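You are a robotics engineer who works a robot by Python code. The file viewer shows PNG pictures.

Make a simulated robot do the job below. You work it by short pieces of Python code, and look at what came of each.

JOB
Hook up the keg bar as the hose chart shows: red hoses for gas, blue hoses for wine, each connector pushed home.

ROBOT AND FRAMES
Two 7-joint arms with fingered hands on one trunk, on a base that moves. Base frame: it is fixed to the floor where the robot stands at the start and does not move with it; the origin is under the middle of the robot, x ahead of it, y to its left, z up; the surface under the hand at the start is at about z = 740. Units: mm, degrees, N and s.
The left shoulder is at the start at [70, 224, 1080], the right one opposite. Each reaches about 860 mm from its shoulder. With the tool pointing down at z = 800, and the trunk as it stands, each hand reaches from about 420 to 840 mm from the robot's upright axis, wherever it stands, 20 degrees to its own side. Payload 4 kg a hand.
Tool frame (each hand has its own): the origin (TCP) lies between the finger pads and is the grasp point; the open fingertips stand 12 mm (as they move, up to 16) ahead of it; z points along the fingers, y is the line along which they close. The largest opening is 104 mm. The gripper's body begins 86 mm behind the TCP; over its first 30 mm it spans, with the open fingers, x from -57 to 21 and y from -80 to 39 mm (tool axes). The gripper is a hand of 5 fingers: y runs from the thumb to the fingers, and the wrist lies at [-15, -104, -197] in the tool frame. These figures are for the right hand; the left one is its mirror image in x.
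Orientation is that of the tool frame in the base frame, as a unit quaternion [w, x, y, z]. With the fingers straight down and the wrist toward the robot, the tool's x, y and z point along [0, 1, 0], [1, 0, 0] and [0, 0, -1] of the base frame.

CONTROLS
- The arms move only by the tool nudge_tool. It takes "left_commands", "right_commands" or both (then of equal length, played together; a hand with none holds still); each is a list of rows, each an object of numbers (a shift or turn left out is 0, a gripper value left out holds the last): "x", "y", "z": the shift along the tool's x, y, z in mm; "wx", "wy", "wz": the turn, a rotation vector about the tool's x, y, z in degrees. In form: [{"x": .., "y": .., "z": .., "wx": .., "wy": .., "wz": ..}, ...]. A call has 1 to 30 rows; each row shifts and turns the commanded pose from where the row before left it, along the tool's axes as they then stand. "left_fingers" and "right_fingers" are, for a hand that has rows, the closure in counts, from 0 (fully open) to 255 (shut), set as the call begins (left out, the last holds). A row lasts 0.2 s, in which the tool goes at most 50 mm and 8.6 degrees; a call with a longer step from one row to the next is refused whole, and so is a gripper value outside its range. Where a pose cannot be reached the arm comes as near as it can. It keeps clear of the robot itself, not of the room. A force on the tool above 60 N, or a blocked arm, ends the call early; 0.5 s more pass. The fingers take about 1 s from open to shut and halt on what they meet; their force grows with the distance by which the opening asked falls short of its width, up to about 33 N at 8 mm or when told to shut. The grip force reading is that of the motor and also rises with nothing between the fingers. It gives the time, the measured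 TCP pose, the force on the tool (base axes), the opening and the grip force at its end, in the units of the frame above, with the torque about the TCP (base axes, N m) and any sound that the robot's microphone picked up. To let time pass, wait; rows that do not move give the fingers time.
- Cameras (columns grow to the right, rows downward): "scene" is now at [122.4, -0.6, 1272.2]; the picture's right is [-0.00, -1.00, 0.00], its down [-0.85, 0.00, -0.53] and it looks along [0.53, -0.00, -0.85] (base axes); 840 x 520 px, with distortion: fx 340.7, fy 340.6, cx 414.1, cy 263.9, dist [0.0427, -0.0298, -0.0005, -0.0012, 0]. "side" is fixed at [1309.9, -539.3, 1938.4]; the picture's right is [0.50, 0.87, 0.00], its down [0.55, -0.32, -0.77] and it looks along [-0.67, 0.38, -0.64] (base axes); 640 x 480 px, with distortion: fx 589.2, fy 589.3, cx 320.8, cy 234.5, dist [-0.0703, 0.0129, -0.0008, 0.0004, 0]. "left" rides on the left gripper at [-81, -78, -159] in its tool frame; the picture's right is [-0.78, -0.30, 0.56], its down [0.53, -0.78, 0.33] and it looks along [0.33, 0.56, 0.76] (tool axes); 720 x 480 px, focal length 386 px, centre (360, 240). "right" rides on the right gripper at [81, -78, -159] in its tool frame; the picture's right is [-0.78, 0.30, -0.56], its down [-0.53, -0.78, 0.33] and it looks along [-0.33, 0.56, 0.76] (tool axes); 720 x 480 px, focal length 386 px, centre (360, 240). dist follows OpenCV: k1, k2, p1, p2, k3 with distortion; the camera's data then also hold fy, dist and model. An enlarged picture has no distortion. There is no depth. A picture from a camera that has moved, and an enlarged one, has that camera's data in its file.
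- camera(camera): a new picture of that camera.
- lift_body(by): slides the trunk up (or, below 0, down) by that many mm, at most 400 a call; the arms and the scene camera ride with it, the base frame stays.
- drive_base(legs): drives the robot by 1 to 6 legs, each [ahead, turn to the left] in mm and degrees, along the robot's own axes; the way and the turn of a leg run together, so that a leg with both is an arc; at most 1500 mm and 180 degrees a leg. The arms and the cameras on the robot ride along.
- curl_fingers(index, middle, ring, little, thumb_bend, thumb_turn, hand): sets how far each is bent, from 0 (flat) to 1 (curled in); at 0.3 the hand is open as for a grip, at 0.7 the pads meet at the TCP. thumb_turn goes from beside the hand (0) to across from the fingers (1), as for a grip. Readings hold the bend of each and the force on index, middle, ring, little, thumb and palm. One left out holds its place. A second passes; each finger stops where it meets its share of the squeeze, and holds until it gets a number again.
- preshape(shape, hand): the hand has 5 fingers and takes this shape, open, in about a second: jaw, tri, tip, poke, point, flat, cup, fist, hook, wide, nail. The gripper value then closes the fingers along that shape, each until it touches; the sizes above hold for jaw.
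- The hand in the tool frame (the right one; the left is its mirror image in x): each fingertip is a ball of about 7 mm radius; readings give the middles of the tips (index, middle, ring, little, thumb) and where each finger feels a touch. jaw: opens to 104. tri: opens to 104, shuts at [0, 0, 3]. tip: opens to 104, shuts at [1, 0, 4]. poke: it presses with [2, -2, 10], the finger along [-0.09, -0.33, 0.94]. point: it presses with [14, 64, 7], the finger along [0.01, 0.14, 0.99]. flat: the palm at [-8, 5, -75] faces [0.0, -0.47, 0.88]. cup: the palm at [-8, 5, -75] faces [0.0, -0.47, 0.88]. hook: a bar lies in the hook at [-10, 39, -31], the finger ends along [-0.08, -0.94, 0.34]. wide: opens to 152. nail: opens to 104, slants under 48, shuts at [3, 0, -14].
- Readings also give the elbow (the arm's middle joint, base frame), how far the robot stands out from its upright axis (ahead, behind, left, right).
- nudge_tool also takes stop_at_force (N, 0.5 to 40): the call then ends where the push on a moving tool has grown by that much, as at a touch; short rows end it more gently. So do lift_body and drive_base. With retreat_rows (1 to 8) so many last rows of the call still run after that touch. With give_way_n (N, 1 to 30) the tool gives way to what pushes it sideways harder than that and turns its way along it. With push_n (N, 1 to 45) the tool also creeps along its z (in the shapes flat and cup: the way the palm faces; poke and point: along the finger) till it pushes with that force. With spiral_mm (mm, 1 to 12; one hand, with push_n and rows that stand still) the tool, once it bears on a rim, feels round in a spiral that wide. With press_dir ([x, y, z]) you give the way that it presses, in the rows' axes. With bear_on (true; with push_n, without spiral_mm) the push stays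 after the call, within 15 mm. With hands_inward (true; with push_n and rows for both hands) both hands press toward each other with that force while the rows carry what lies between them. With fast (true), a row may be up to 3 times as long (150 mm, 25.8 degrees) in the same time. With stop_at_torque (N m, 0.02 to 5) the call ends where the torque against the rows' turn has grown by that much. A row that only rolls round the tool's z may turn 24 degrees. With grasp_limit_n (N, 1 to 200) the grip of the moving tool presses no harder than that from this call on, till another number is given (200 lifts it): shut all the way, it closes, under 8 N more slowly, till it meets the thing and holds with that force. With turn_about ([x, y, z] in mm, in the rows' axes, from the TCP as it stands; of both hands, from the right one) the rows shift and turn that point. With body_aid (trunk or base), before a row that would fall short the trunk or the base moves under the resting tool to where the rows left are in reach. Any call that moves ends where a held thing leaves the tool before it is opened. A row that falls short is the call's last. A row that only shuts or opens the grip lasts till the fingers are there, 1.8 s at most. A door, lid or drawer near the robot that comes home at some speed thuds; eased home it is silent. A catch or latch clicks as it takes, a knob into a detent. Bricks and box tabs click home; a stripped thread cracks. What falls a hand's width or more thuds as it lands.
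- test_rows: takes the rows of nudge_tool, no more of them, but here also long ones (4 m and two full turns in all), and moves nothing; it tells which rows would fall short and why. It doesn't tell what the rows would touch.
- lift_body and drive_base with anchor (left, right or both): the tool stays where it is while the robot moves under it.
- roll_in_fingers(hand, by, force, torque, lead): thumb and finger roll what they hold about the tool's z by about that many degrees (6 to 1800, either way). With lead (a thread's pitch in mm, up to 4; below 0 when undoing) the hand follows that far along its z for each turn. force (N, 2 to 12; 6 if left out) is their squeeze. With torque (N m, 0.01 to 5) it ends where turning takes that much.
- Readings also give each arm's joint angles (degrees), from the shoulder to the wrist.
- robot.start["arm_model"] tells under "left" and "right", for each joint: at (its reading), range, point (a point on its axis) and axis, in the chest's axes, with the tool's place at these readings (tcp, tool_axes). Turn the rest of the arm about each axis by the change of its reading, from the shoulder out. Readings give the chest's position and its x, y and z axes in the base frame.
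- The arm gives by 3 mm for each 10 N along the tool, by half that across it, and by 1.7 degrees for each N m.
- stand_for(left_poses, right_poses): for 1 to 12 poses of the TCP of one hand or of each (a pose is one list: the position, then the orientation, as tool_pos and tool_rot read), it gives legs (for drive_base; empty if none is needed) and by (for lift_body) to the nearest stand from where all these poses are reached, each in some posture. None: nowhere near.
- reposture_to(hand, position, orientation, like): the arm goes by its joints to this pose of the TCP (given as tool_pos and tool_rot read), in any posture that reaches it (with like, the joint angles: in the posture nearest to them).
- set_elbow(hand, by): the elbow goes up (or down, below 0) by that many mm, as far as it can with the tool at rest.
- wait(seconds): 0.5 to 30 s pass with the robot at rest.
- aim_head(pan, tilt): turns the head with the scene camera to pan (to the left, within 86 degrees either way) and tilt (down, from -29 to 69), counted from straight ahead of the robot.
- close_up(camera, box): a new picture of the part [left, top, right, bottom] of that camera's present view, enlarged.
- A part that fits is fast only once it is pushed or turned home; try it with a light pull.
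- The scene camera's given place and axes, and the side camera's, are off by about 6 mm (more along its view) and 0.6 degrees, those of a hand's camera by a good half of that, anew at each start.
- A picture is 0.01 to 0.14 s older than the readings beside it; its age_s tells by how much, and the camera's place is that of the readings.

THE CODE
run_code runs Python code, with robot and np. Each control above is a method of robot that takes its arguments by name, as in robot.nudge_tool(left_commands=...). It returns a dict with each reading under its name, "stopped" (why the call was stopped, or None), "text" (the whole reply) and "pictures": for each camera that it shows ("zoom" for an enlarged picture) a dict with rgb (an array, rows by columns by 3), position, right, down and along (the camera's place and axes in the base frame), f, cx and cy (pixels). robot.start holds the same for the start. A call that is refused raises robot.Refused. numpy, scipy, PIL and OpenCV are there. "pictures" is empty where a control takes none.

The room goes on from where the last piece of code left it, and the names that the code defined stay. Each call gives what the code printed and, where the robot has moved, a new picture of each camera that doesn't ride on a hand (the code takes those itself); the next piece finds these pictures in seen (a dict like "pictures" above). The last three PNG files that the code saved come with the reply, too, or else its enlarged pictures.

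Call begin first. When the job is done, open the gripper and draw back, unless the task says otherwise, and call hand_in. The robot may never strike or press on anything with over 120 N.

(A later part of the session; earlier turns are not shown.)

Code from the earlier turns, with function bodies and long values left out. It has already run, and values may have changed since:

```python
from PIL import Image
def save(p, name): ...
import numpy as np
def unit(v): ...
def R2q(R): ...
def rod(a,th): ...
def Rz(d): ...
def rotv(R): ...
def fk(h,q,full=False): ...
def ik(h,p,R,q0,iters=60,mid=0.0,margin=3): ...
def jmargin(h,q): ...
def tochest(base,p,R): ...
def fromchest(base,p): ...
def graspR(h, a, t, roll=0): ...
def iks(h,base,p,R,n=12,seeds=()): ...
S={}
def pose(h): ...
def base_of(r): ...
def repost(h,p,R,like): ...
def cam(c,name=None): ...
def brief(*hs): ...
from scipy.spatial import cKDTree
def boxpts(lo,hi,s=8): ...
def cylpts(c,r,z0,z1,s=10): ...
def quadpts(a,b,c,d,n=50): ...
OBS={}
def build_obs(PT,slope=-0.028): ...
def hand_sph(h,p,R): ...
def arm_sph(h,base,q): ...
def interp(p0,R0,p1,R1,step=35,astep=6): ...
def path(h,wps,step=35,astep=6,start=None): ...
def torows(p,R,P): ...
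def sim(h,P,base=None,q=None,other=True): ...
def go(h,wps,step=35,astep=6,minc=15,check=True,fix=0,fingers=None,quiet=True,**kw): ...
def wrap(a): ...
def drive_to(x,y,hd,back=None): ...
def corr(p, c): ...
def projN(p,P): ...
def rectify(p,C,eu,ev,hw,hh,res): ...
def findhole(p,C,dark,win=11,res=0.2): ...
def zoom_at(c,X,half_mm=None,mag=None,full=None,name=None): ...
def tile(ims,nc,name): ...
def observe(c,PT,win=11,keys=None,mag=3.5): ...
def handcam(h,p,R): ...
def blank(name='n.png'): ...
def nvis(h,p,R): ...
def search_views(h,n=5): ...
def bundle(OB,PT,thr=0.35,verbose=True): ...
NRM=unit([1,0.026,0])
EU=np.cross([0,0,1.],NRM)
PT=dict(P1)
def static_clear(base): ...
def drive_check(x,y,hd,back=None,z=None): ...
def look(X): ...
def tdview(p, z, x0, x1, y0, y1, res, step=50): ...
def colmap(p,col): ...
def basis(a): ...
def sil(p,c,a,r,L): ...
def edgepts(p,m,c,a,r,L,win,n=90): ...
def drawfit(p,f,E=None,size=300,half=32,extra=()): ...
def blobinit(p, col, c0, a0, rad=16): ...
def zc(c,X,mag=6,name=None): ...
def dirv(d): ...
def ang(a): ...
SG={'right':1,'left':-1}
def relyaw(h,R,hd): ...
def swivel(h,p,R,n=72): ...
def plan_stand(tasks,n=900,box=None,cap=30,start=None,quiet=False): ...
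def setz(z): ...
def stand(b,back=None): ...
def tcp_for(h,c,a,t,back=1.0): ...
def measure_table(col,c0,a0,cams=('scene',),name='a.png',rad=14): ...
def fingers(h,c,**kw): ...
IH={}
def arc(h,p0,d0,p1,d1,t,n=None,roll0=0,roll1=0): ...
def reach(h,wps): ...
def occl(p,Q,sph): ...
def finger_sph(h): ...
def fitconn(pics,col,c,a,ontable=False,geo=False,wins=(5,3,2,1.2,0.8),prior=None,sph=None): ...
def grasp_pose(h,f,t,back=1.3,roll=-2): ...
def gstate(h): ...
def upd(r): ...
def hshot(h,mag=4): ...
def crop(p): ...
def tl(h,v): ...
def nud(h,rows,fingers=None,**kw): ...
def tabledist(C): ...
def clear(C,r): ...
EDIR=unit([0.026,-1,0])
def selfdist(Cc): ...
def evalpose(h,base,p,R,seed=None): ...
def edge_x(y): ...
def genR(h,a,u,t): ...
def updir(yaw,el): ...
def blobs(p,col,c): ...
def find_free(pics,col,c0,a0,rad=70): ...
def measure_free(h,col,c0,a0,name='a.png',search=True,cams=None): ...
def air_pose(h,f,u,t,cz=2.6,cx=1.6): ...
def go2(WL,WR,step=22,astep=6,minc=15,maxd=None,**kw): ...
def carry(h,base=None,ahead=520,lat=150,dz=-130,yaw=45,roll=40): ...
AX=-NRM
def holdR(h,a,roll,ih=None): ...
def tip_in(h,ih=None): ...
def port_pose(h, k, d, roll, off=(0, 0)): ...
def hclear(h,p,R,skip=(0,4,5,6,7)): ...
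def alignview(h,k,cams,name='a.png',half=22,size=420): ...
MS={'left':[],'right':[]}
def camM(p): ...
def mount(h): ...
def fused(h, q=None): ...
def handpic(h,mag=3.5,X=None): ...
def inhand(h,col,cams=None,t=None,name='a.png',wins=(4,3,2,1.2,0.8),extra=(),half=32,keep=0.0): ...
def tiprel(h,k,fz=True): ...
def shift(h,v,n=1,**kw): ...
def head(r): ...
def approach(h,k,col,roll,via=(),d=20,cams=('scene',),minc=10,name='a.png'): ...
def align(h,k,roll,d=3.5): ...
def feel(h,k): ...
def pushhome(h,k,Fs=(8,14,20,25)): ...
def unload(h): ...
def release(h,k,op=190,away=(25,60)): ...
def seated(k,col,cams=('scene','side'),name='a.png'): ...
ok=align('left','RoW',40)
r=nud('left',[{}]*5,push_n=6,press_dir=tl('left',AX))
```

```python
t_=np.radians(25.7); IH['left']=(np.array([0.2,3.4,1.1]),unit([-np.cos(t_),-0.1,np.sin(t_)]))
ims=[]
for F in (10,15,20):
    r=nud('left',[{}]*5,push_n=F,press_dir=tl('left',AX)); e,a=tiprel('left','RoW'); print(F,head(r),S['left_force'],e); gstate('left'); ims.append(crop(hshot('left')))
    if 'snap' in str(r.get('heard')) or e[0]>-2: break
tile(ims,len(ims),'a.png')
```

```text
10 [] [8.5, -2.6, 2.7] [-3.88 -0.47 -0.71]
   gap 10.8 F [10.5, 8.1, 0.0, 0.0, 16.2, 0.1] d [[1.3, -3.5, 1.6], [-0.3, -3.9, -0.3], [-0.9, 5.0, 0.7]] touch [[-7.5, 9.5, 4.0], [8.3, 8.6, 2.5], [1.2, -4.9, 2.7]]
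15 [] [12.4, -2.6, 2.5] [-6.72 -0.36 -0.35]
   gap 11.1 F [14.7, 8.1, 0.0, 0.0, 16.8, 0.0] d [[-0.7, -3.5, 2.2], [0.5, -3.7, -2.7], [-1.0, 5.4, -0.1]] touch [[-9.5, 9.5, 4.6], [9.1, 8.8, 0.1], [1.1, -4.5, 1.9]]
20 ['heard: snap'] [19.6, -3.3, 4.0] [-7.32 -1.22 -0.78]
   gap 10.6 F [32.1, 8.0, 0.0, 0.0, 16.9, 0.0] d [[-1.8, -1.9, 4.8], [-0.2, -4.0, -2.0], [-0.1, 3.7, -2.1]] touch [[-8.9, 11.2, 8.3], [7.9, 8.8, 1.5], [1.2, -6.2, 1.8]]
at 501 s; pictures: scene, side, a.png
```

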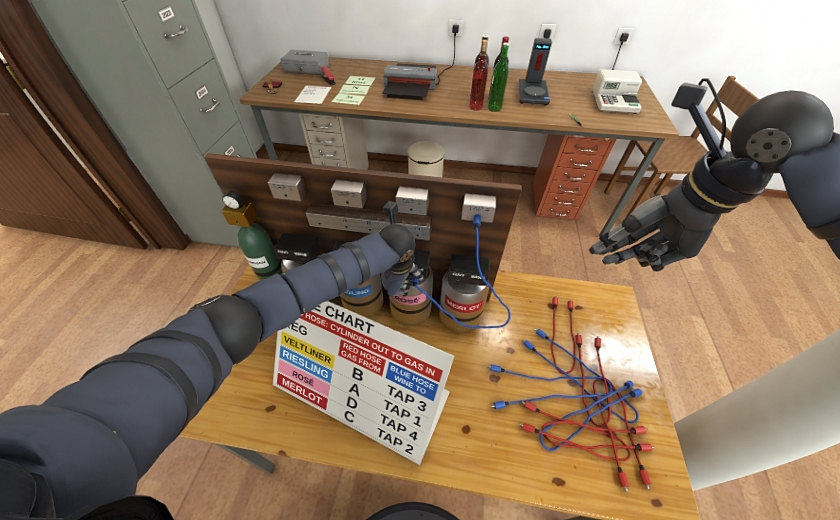

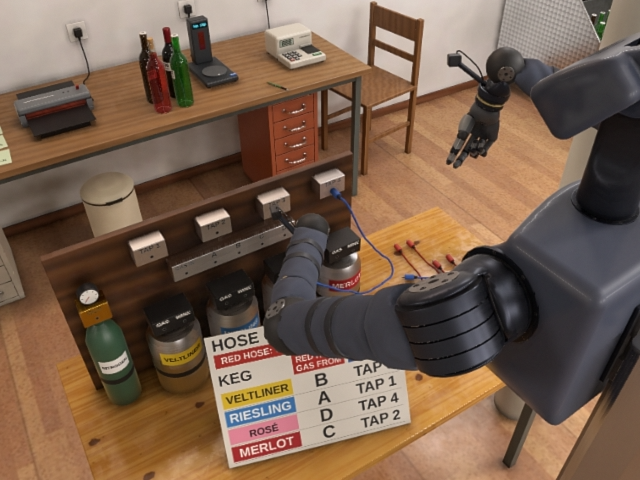

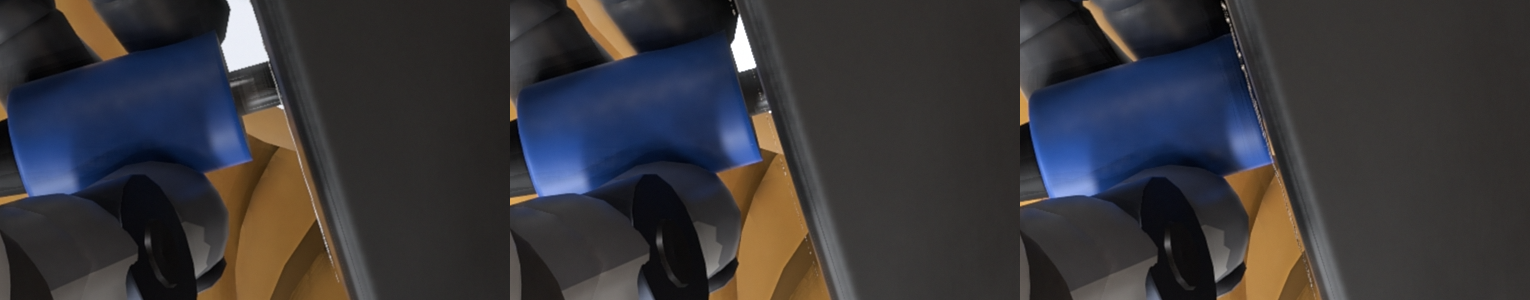

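```python
src=r'''
def release(h,k,op=190,away=(25,60)):
    e0,_=tiprel(h,k); unload(h)
    r=nud(h,[{}]*4,push_n=3,press_dir=tl(h,NRM)); e,_=tiprel(h,k); print('pull',head(r),S[h+'_force'],e)
    if e[0]>e0[0]+4.5 or np.array(S[h+'_force'])@NRM>-1: print('NOT HELD?'); return False
    shift(h,AX*1.0)
    r=nud(h,[{}]*4,op)
    p,R=pose(h); dn=unit(R[:,2]-AX*(R[:,2]@AX))
    r=go(h,[(p-dn*away[0]+NRM*4,R),(p-dn*away[1]+NRM*16,R)],check=False,step=8,stop_at_force=6); print('out',head(r)); IH.pop(h,None)
    return not r['stopped']
'''
open('lib8.py','a').write(src); exec(src)
if release('left','RoW'):
    p,R=pose('left'); go('left',[(p+[20,0,120],R),carry('left',lat=260,dz=-160,ahead=480)])
    seated('RoW','blue',cams=('scene',))
    zc('scene',[390,-20,950],mag=3,name='b.png')
```

```text
pull [] [-3.7, -1.3, 3.2] [-6.65 -0.04 -0.59]
out []
RoW seated: out 12.7 right 0.5 up 0.3 [79]
at 512 s; pictures: scene, side, a.png, b.png
```

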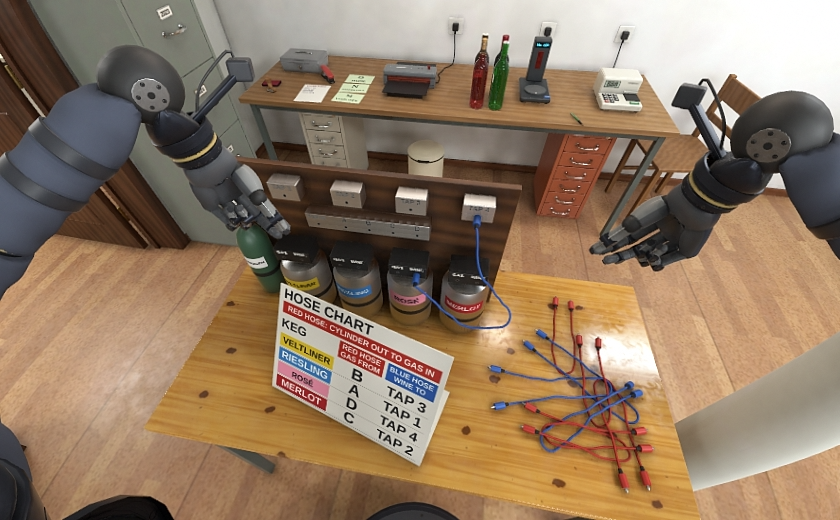

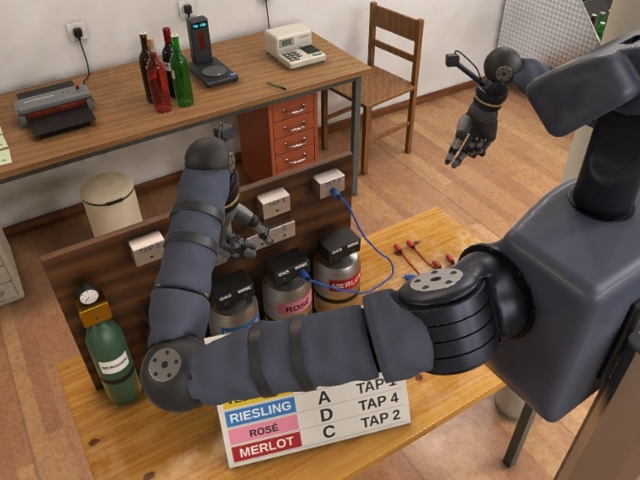

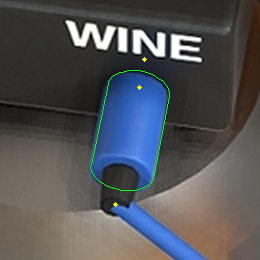

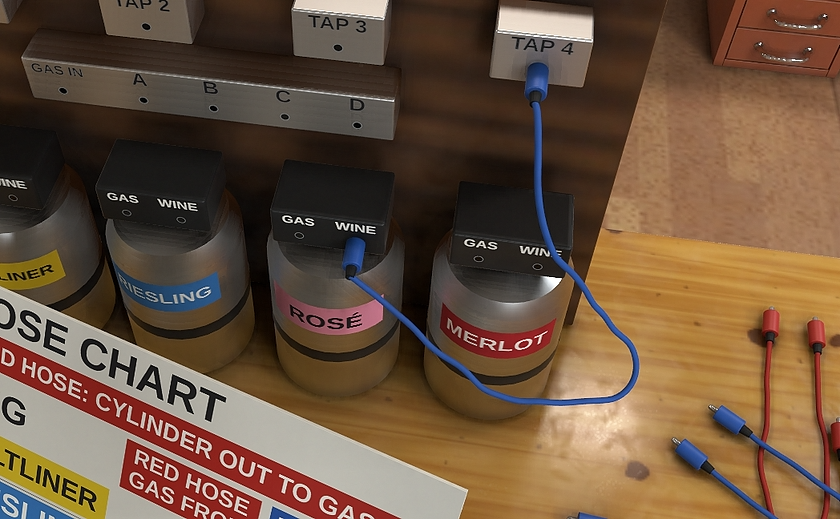

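```python
src=r'''
PLUG={}
def add_plug(k):
    PLUG[k]=1; P=[]
    for kk in PLUG:
        for s in np.arange(0,36,3):
            r=8 if s<27 else 4
            for th in np.arange(0,6.28,0.6): P.append(PT[kk]+NRM*s+r*(EU*np.cos(th)+np.array([0,0,np.sin(th)])))
    OBS['plugs']=cKDTree(np.array(P))
def park(h,**kw):
    a=dict(lat=230,dz=-140,ahead=470,yaw=55,roll=30); a.update(kw); return carry(h,**a)
def pileview(name='a.png',x0=200,x1=790,y0=60,y1=600,res=0.7):
    X=[(x0+x1)/2,(y0+y1)/2,745]; look(X); pp=corr(zoom_at('scene',X,half_mm=270),'scene'); Image.fromarray(tdview(pp,747,x0,x1,y0,y1,res)).save(name); return pp
'''
open('lib8.py','a').write(src); exec(src)
add_plug('T4'); add_plug('RoW')
go2([park('left')],[park('right')])
stand((1030,170,178,1400))
pp=pileview(); zc('scene',[600,400,745],mag=6,name='b.png')
```

```text
drive clear [(87, False), (68, True)] end 116
base [1032.7, 166.6, 180.2]
at 525 s; pictures: scene, side, a.png, b.png
```

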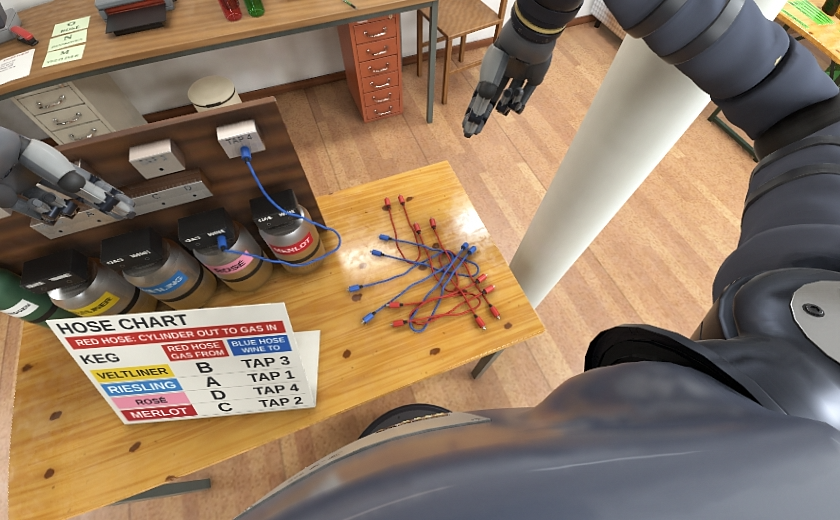

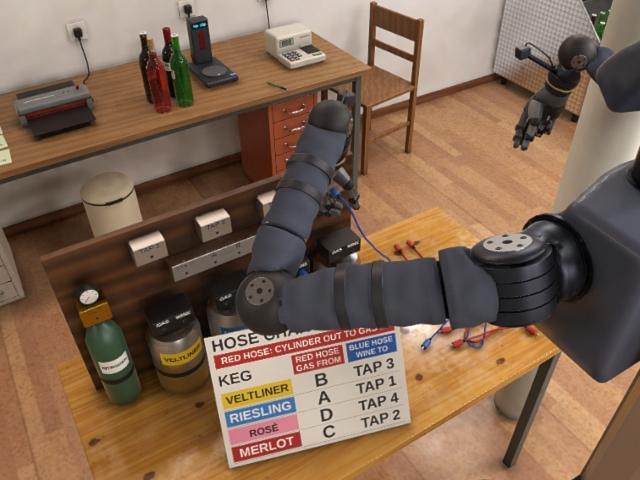

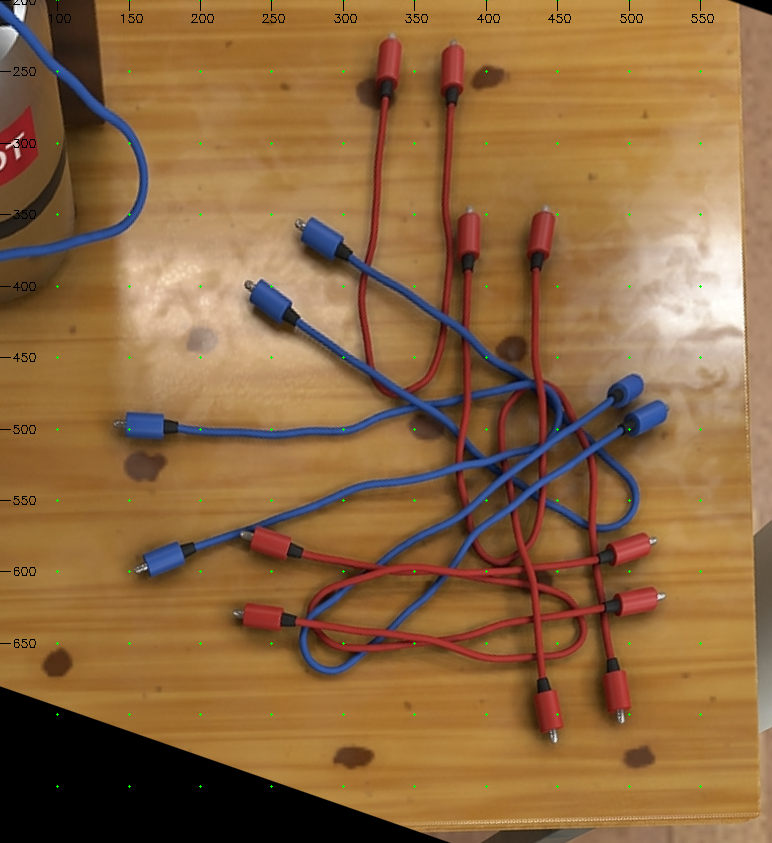

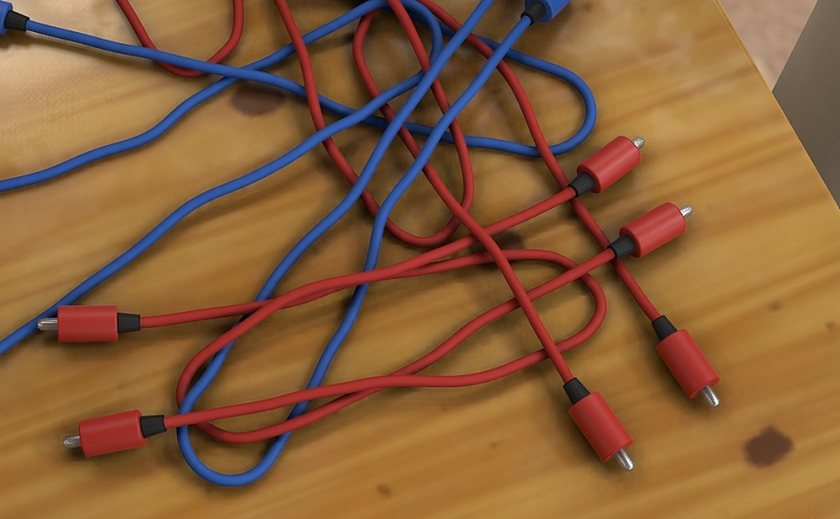

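```python
src=r'''
def pick_plan(h,f,t=12,extra=(),**kw):
    p,R=grasp_pose(h,f,t); print('hand clear',hclear(h,p,R),hclear(h,p+[0,0,30],R))
    return plan_stand([(h,p,R),(h,p+[0,0,90],R)]+list(extra),n=1500,**kw)
def safe_via(h,p,R):
    b=base_of(S); pc,Rc=tochest(b,p,R); v=np.array([max(pc[0],470),pc[1]*0.5-SG[h]*100,pc[2]+170]); return fromchest(b,v)
def pick1(h,col,f,t=12,via=None,op=180,lat=0,slide=0,name='a.png'):
    fingers(h,op); p,R=grasp_pose(h,f,t); a=unit(f['a']*[1,1,0])
    go(h,(via if via is not None else [(safe_via(h,p,R),R)])+[(p+[0,0,25],R)],minc=12); upd(robot.wait(seconds=0.5))
    q=cam(h); pf,Rf=fused(h,q)
    f2=measure_table(col,f['c'],f['a'],cams=(h,),name=None,rad=5)
    if min(f2['n'])>35 and np.linalg.norm(f2['c']-f['c'])<5: f=dict(f,c=(f['c']+f2['c'])/2,a=unit(f['a']+f2['a']))
    p,R=grasp_pose(h,f,t); p=p+R[:,1]*lat*[1,1,0]; S[h+'_tool_pos']=pf.tolist()
    w=[(p-a*slide+[0,0,25],R),(p-a*slide+[0,0,1],R),(p+[0,0,1],R)] if slide else [(p+[0,0,8],R),(p,R)]
    r=go(h,w,check=False,step=6,stop_at_force=5)
    r=nud(h,[{}]*4,push_n=4,press_dir=tl(h,[0,0,-1])); z=pose(h)[0][2]; print('down z',z,S[h+'_force'],S[h+'_finger forces']); ims=[crop(hshot(h))]
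    if z>756.3:
        tile(ims,1,name); print('TOO HIGH'); return False
    return close1(h,ims,name)
def close1(h,ims,name='a.png'):
    r=nud(h,[{}]*12,255,grasp_limit_n=16,push_n=4,press_dir=tl(h,[0,0,-1])); gstate(h)
    p,R=pose(h); r=go(h,[(p+[0,0,15],R)],check=False,step=5); gstate(h); ims.append(crop(hshot(h))); tile(ims,2,name)
    t=np.radians(10); IH[h]=(np.array([SG[h]*1.0,-1.0*(h=='right')+1.0*(h=='left'),6.7]),np.array([SG[h]*np.cos(t),0,np.sin(t)]))
    return held(h)
def held(h):
    F=S[h+'_finger forces']; return F[0]>1.5 and F[1]>1.5 and F[4]>3 and S[h+'_finger_gap']>6
def edge_pose(h,y,t=17):
    a=EDIR*SG[h]; R=graspR(h,a,t,-40*SG[h]); dn=unit(R[:,2]-a*(R[:,2]@a)); E0=np.array([edge_x(y),y,740.])
    return E0-dn*7.5-R@IH[h][0],R,dn
def reseat(h,y,t=17,name='a.png',slide=4.0):
    pe,R,dn=edge_pose(h,y,t)
    go(h,[(pe-dn*10,R)],step=12,astep=5,check=False); pf,Rf=fused(h); S[h+'_tool_pos']=pf.tolist(); gstate(h)
    if not held(h): print('NOT HELD'); return False
    ims=[crop(hshot(h))]
    r=go(h,[(pe-dn*6,R),(pe+dn*3,R)],check=False,step=2,stop_at_force=2.5)
    r=nud(h,[{}]*3,push_n=4,press_dir=tl(h,dn)); d0=(fused(h)[0]-pe)@dn; print('contact',round(d0,1),'lat',round((fused(h)[0]-pe)@R[:,1],1),S[h+'_force']); gstate(h)
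    if abs(d0)>3.5: tile(ims+[crop(hshot(h))],2,name); print('ODD CONTACT'); return False
    nud(h,[{}]*2,255,grasp_limit_n=1.5); 
    for k in range(6):
        r=shift(h,dn*(2.5 if k==0 else 1.2),n=2); nud(h,[{}]*2); d=(fused(h)[0]-pe)@dn; tz=[None if x is None else x[2] for x in (S.get(h+'_touch') or [None]*5)]
        print(' d',round(d-d0,1),S[h+'_force'],S[h+'_finger_gap'],tz)
        if d-d0>slide-0.7 or np.linalg.norm(S[h+'_force'])>16: break
    r=nud(h,[{}]*8,255,grasp_limit_n=20); gstate(h); ims.append(crop(hshot(h)))
    p,_=pose(h); go(h,[(p-dn*15,R)],check=False,step=5); gstate(h); ims.append(crop(hshot(h))); tile(ims,3,name)
    t=np.radians(t-2); IH[h]=(np.array([SG[h]*1.8,IH[h][0][1],3.]),np.array([SG[h]*np.cos(t),0,np.sin(t)]))
    return held(h)
'''
open('lib9.py','w').write(src); exec(src)
f=measure_table('red',[631,243,747],dirv(265),name='b.png',rad=6)
IH['right']=(np.array([1.,-1,6.7]),np.array([1.,0,0.17]))
pe,Re,dn=edge_pose('right',200)
b,s=pick_plan('right',f,extra=[('right',pe,Re)])
stand(b)
print(pick1('right','red',f))
```

```text
conn [631.98 243.33 747.05] 262.7 pitch 0.1 [90] 0.14
hand clear {'bar': (238, 8), 'chart': (139, 24), 'plugs': (362, 24)} {'bar': (238, 8), 'chart': (142, 24), 'plugs': (362, 24)}
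here -50 stand [1148.  159.  181. 1329.] 30 [(40, [40, 29, -90, 81, 0, -48, 104]), (46, [48, 35, -90, 98, 9, -59, 99]), (30, [-8, 22, -61, 78, -103, -48, 140])]
drive clear [(67, False), (113, True)] end 179
base [1139.6, 158.8, -179.6]
conn [630.06 246.24 747.06] 265.1 pitch -0.0 [77] 0.17
down z 752.5 [0.2, 1.0, 4.3] [0.1, 0.2, 0.1, 0.0, 4.3, 0.0]
   gap 12.0 F [7.0, 9.7, 0.1, 0.0, 13.6, 0.0] d [[-0.3, -4.1, -0.2], [-0.9, -5.2, 0.7], [1.1, 4.7, 1.1]] touch [[9.0, 6.9, 4.1], [-9.2, 6.3, 3.7], [0.9, -8.1, 2.5]]
   gap 12.6 F [5.4, 4.0, 0.0, 0.0, 9.5, 0.1] d [[0.3, -4.3, -0.7], [-0.1, -4.0, -1.8], [0.1, 4.8, 0.0]] touch [[8.2, 6.1, 3.7], [-8.6, 5.8, 1.2], [-0.2, -9.0, 2.0]]
True
at 540 s; pictures: scene, side, b.png, a.png
```

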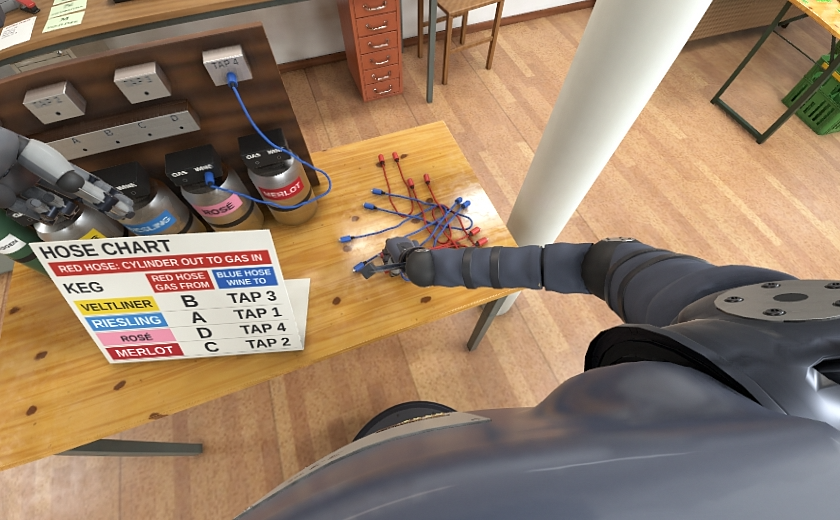

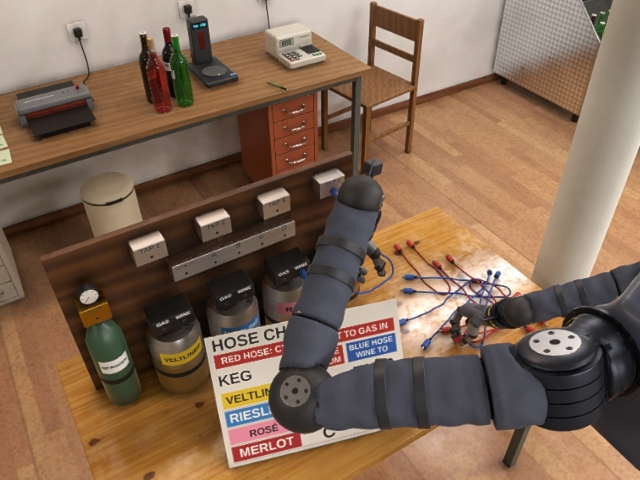

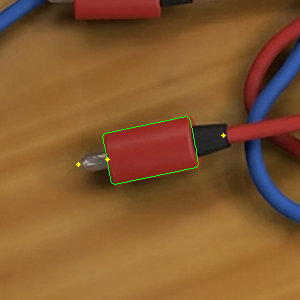

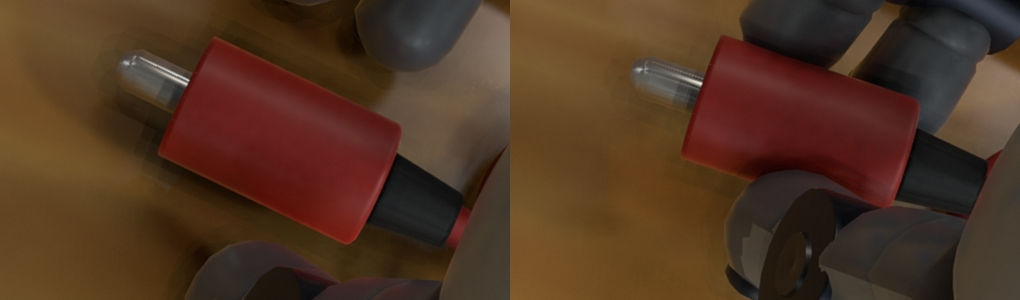

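```python
nud('right',[{}]*5,255,grasp_limit_n=20)
t_=np.radians(18); IH['right']=(np.array([3,-1,3.]),np.array([np.cos(t_),0,np.sin(t_)]))
go('right',[([660,190,800],graspR('right',dirv(260),12,10)),([650,200,900],graspR('right',dirv(240),12,45))],step=10); gstate('right'); print(S['right_force'])
look([630,300,800]); f=inhand('right','red',name='b.png')
zc('scene',[620,350,780],mag=3,name='a.png')
```

```text
gap 11.0 F [6.9, 5.3, 0.1, 0.1, 12.2, 0.0] d [[-0.9, -4.8, 0.5], [0.5, -3.5, -1.4], [0.4, 4.4, 0.8]] touch [[7.4, 5.4, 4.4], [-8.0, 6.3, 1.6], [-0.3, -9.2, 2.7]]
[0.4, -0.2, -0.7]
right c [ 3.05 -1.03  2.78] tilt 27.0 yaw -3.1 tip [22.58 -2.2  12.73] [57, 34] 0.1
at 546 s; pictures: scene, side, b.png, a.png
```

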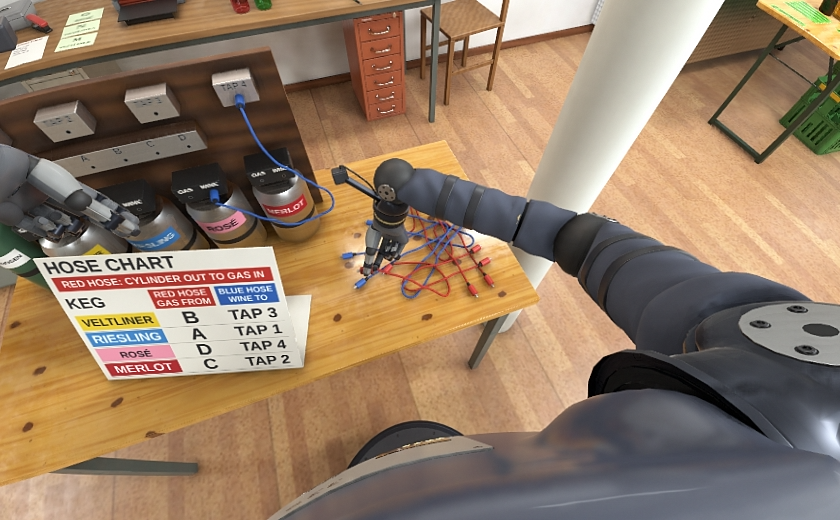

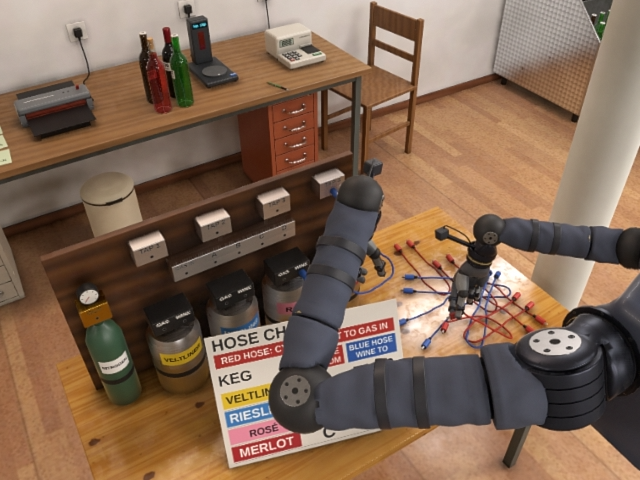

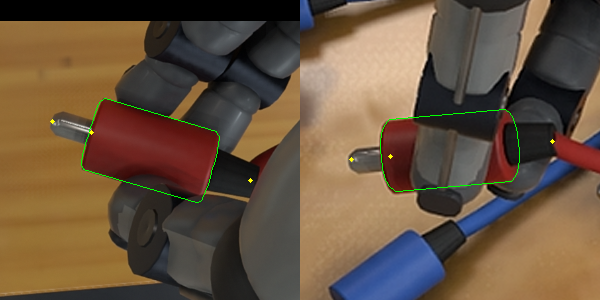

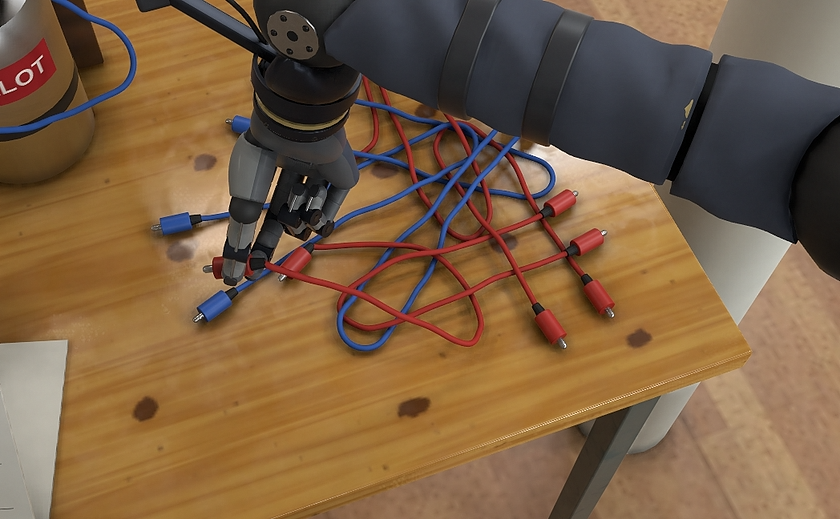

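```python
src=r'''
def updir(yaw,el): return dirv(yaw)*np.cos(np.radians(el))+np.array([0,0,np.sin(np.radians(el))])
def upR(h,yaw,el,roll): return holdR(h,updir(base_of(S)[2]+SG[h]*yaw,el),roll)
'''
open('lib9.py','a').write(src); exec(src)
r=upd(robot.drive_base(legs=[[0,float(wrap(166-base_of(S)[2]))]],anchor='right')); 
go('right',[([630,270,1050],upR('right',85,25,20))],step=10); gstate('right'); s0=zc('scene',[620,320,850],mag=2.2)
setz(1435); gstate('right')
look([640,290,1000]); s1=zc('scene',[620,320,900],mag=2)
tile([s0['rgb'],s1['rgb']],1,'a.png')
```

```text
gap 9.9 F [6.8, 5.2, 0.0, 0.1, 11.8, 0.1] d [[-1.1, -4.8, 0.3], [0.7, -4.0, -2.3], [1.1, 5.1, -0.8]] touch [[8.0, 5.8, 4.2], [-7.8, 5.8, 0.7], [-0.1, -9.4, 1.5]]
   gap 9.9 F [7.0, 4.6, 0.0, 0.0, 11.6, 0.1] d [[-1.5, -5.2, 0.4], [0.8, -3.4, -1.5], [0.4, 4.2, -1.1]] touch [[7.6, 5.4, 4.3], [-7.7, 6.4, 1.5], [-0.1, -9.0, 2.0]]
at 557 s; pictures: scene, side, a.png
```

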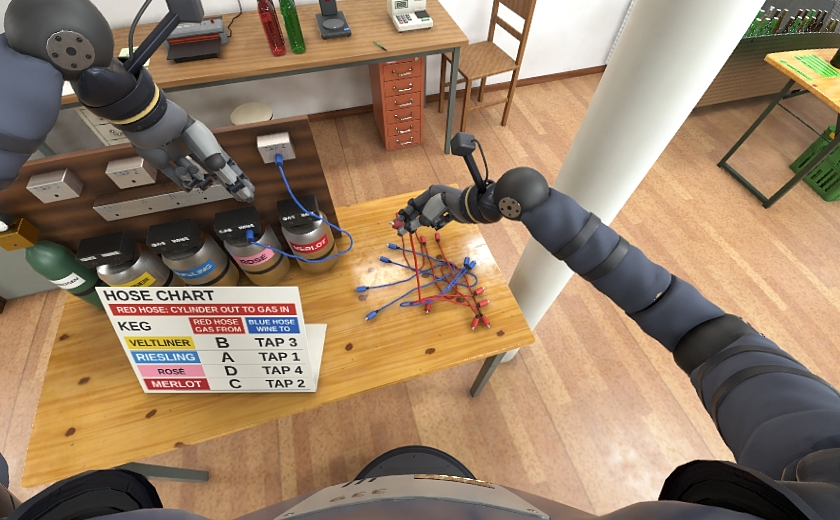

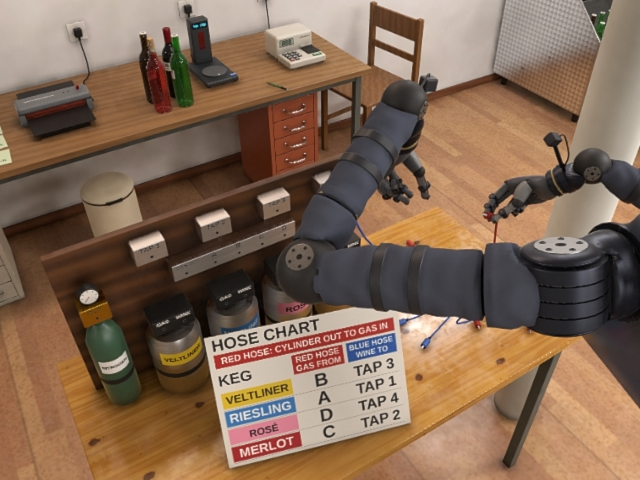

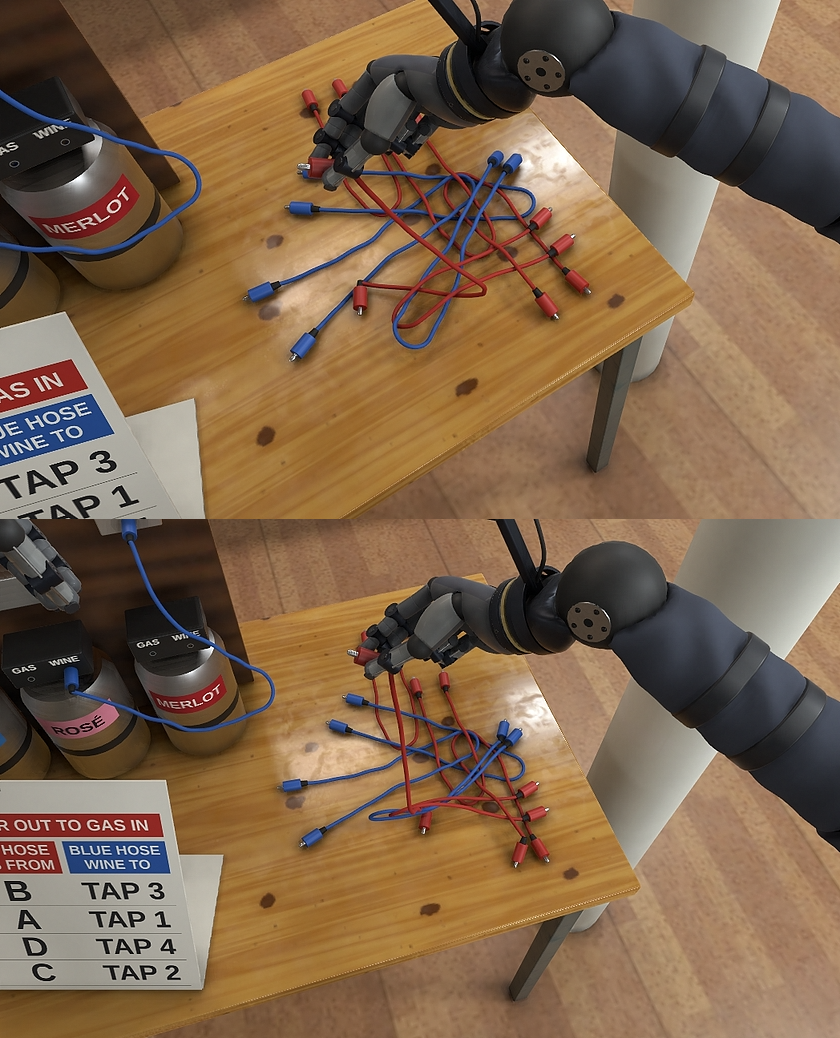

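```python
a=zc('scene',[620,300,800],mag=6); b=zc('side',[620,300,800],mag=5); c=zc('left',[620,300,800],mag=3,name='b.png')
save(a,'a.png'); save(b,'c.png'); print(S['right_force'])
```

```text
[-0.3, 0.2, 0.6]
at 557 s; pictures: b.png, a.png, c.png
```

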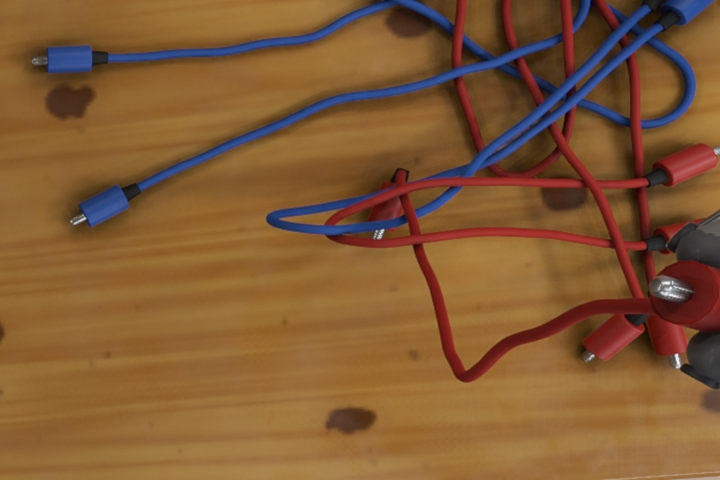

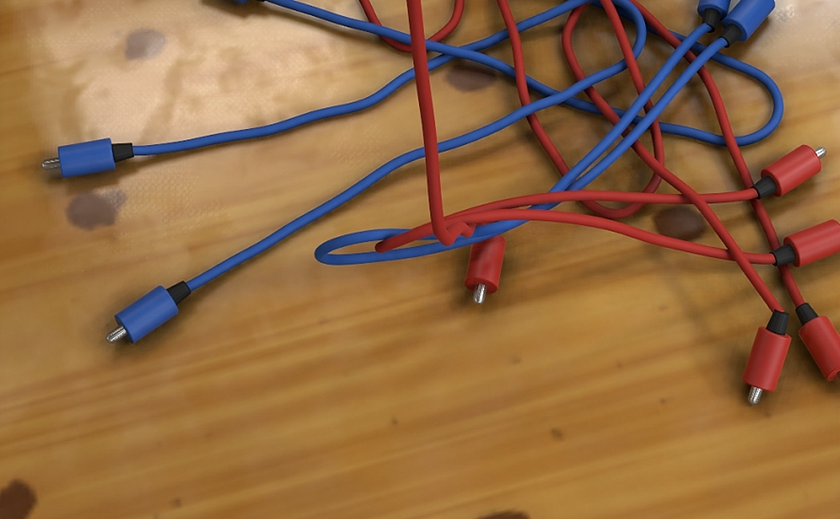

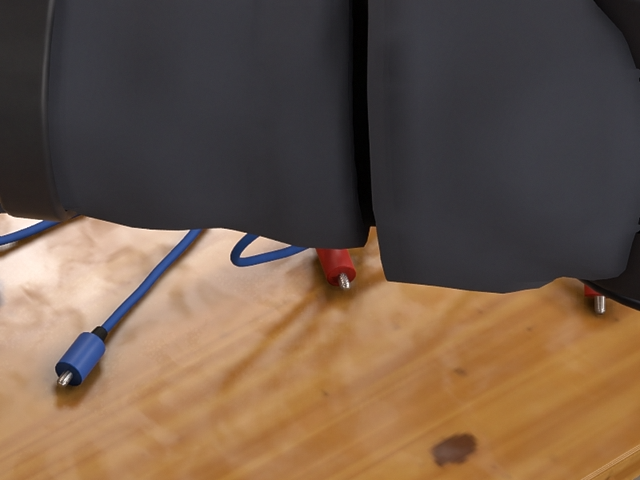

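```python
p,R=pose('right'); ims=[]
for k in range(2):
    go('right',[(p+np.array([35,0,30])*(k+1),R)],step=6,stop_at_force=4); ims.append(np.asarray(zc('scene',[640,300,800],mag=4)['rgb'])[60:460,100:740]); gstate('right')
tile(ims,2,'a.png')
```

```text
gap 10.2 F [7.6, 5.2, 0.1, 0.0, 12.9, 0.0] d [[-1.4, -5.5, 0.2], [0.4, -3.9, -1.3], [0.5, 6.0, -1.0]] touch [[7.8, 5.8, 4.0], [-8.1, 5.9, 1.7], [0.1, -7.5, 2.0]]
   gap 8.5 F [9.9, 7.8, 0.0, 0.1, 17.8, 0.0] d [[-0.9, -5.1, 0.3], [0.6, -4.0, -3.4], [1.8, 5.1, 0.0]] touch [[9.0, 6.3, 4.4], [-7.3, 6.3, 0.5], [1.1, -8.3, 2.0]]
at 562 s; pictures: scene, side, a.png
```

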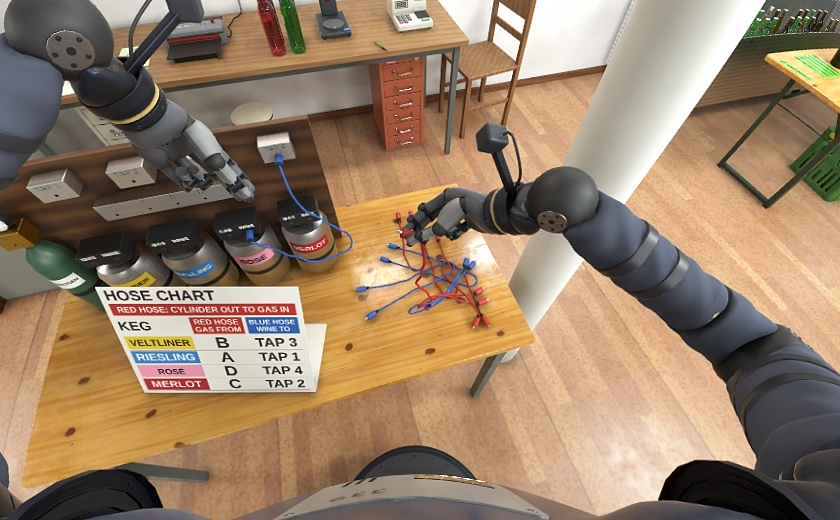

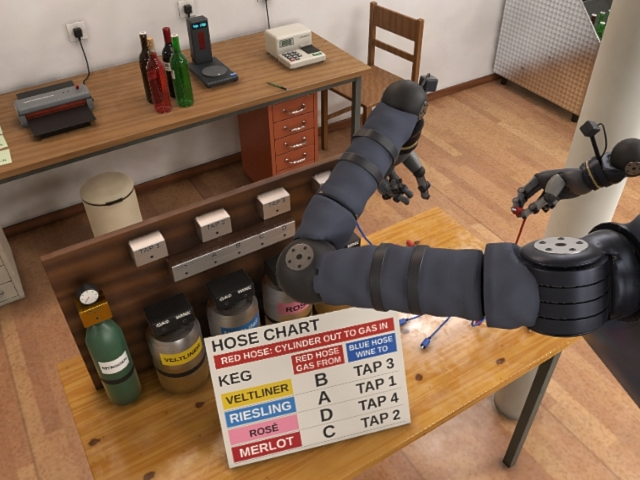

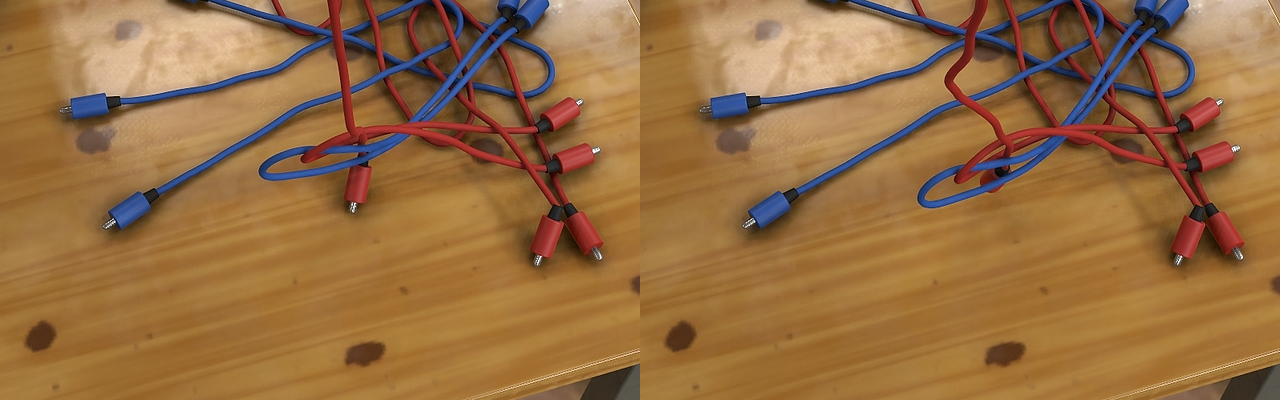

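```python
p,R=pose('right'); ims=[]
for k in range(2):
    go('right',[(p+np.array([-15,0,35])*(k+1),R)],step=8,stop_at_force=4); ims.append(np.asarray(zc('scene',[640,300,830],mag=3.5)['rgb'])[60:460,100:740]); gstate('right')
tile(ims,2,'a.png'); save(hshot('right'),'b.png'); brief('right')
```

```text
gap 8.6 F [10.3, 7.3, 0.0, 0.0, 17.6, 0.1] d [[-1.1, -4.9, 0.0], [0.4, -5.1, -2.3], [1.9, 5.6, -1.0]] touch [[8.8, 6.5, 4.1], [-7.5, 5.2, 1.6], [1.2, -7.8, 1.0]]
   gap 8.9 F [10.4, 7.1, 0.1, 0.1, 17.8, 0.0] d [[-0.7, -3.8, -0.9], [1.0, -3.6, -1.3], [1.7, 5.1, -0.2]] touch [[9.2, 7.6, 3.2], [-8.4, 6.4, 1.3], [1.0, -8.3, 1.8]]
t 566.1 stopped None base [1140.5  159.   166.3 1434.4]
  right [669.3, 268.6, 1283.2] [-0.249, -0.491, 0.738, -0.389] F [-0.9, -0.4, -1.5] gap 8.9 grip 20.0 q [48.0, 33.0, -42.0, 119.0, 61.0, -74.0, 90.0]
at 566 s; pictures: scene, side, a.png, b.png
```

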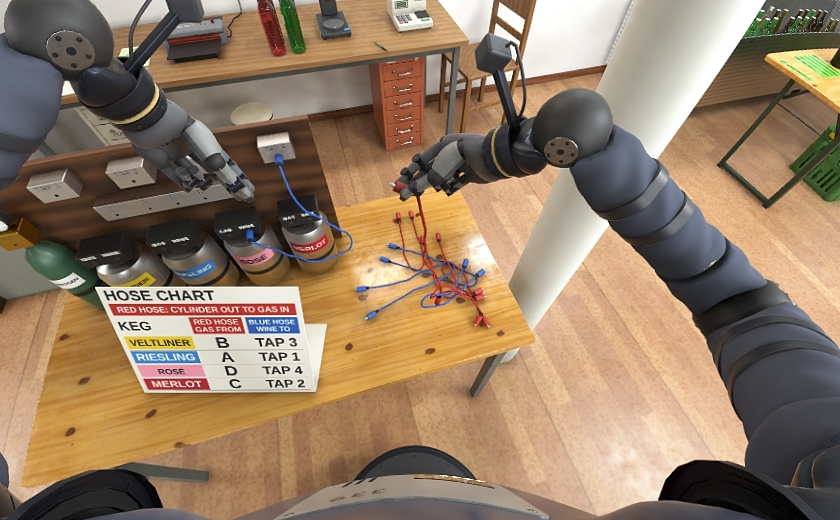

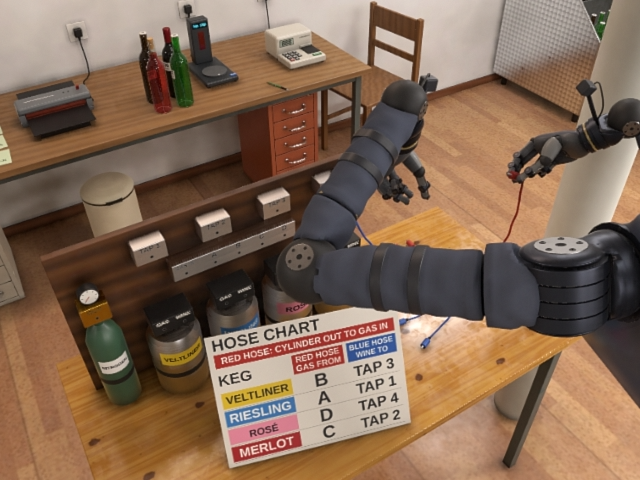

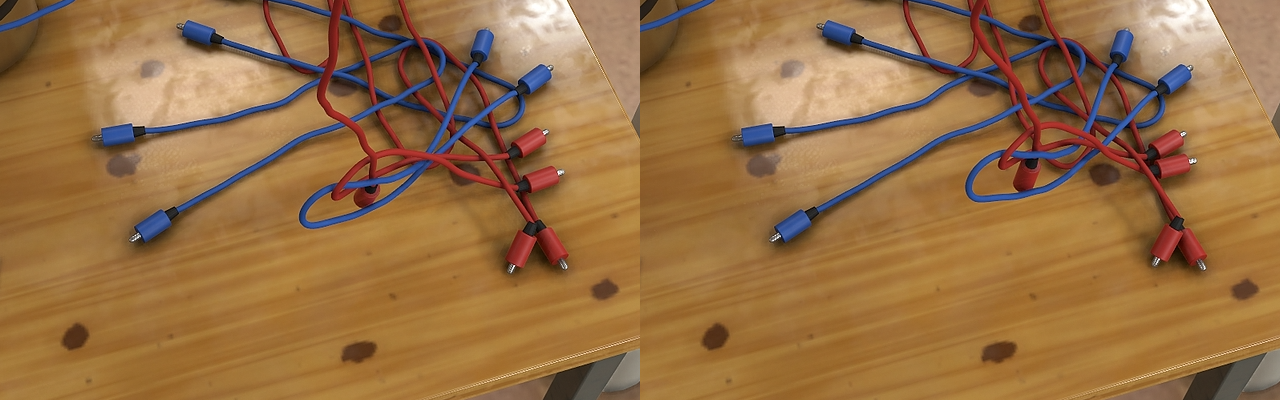

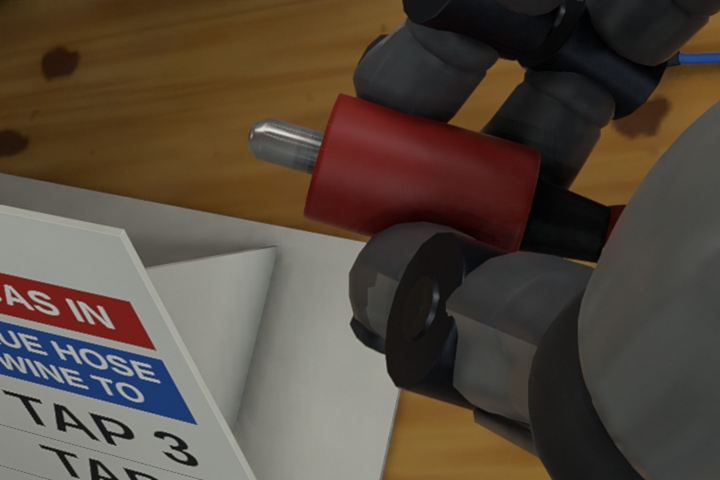

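```python
X=[635,320,830]
a=zc('scene',X,mag=6,name='a.png'); c=zc('left',X,mag=5,name='b.png'); b=zc('right',X,mag=5,name='c.png')
```

```text
at 566 s; pictures: a.png, b.png, c.png
```

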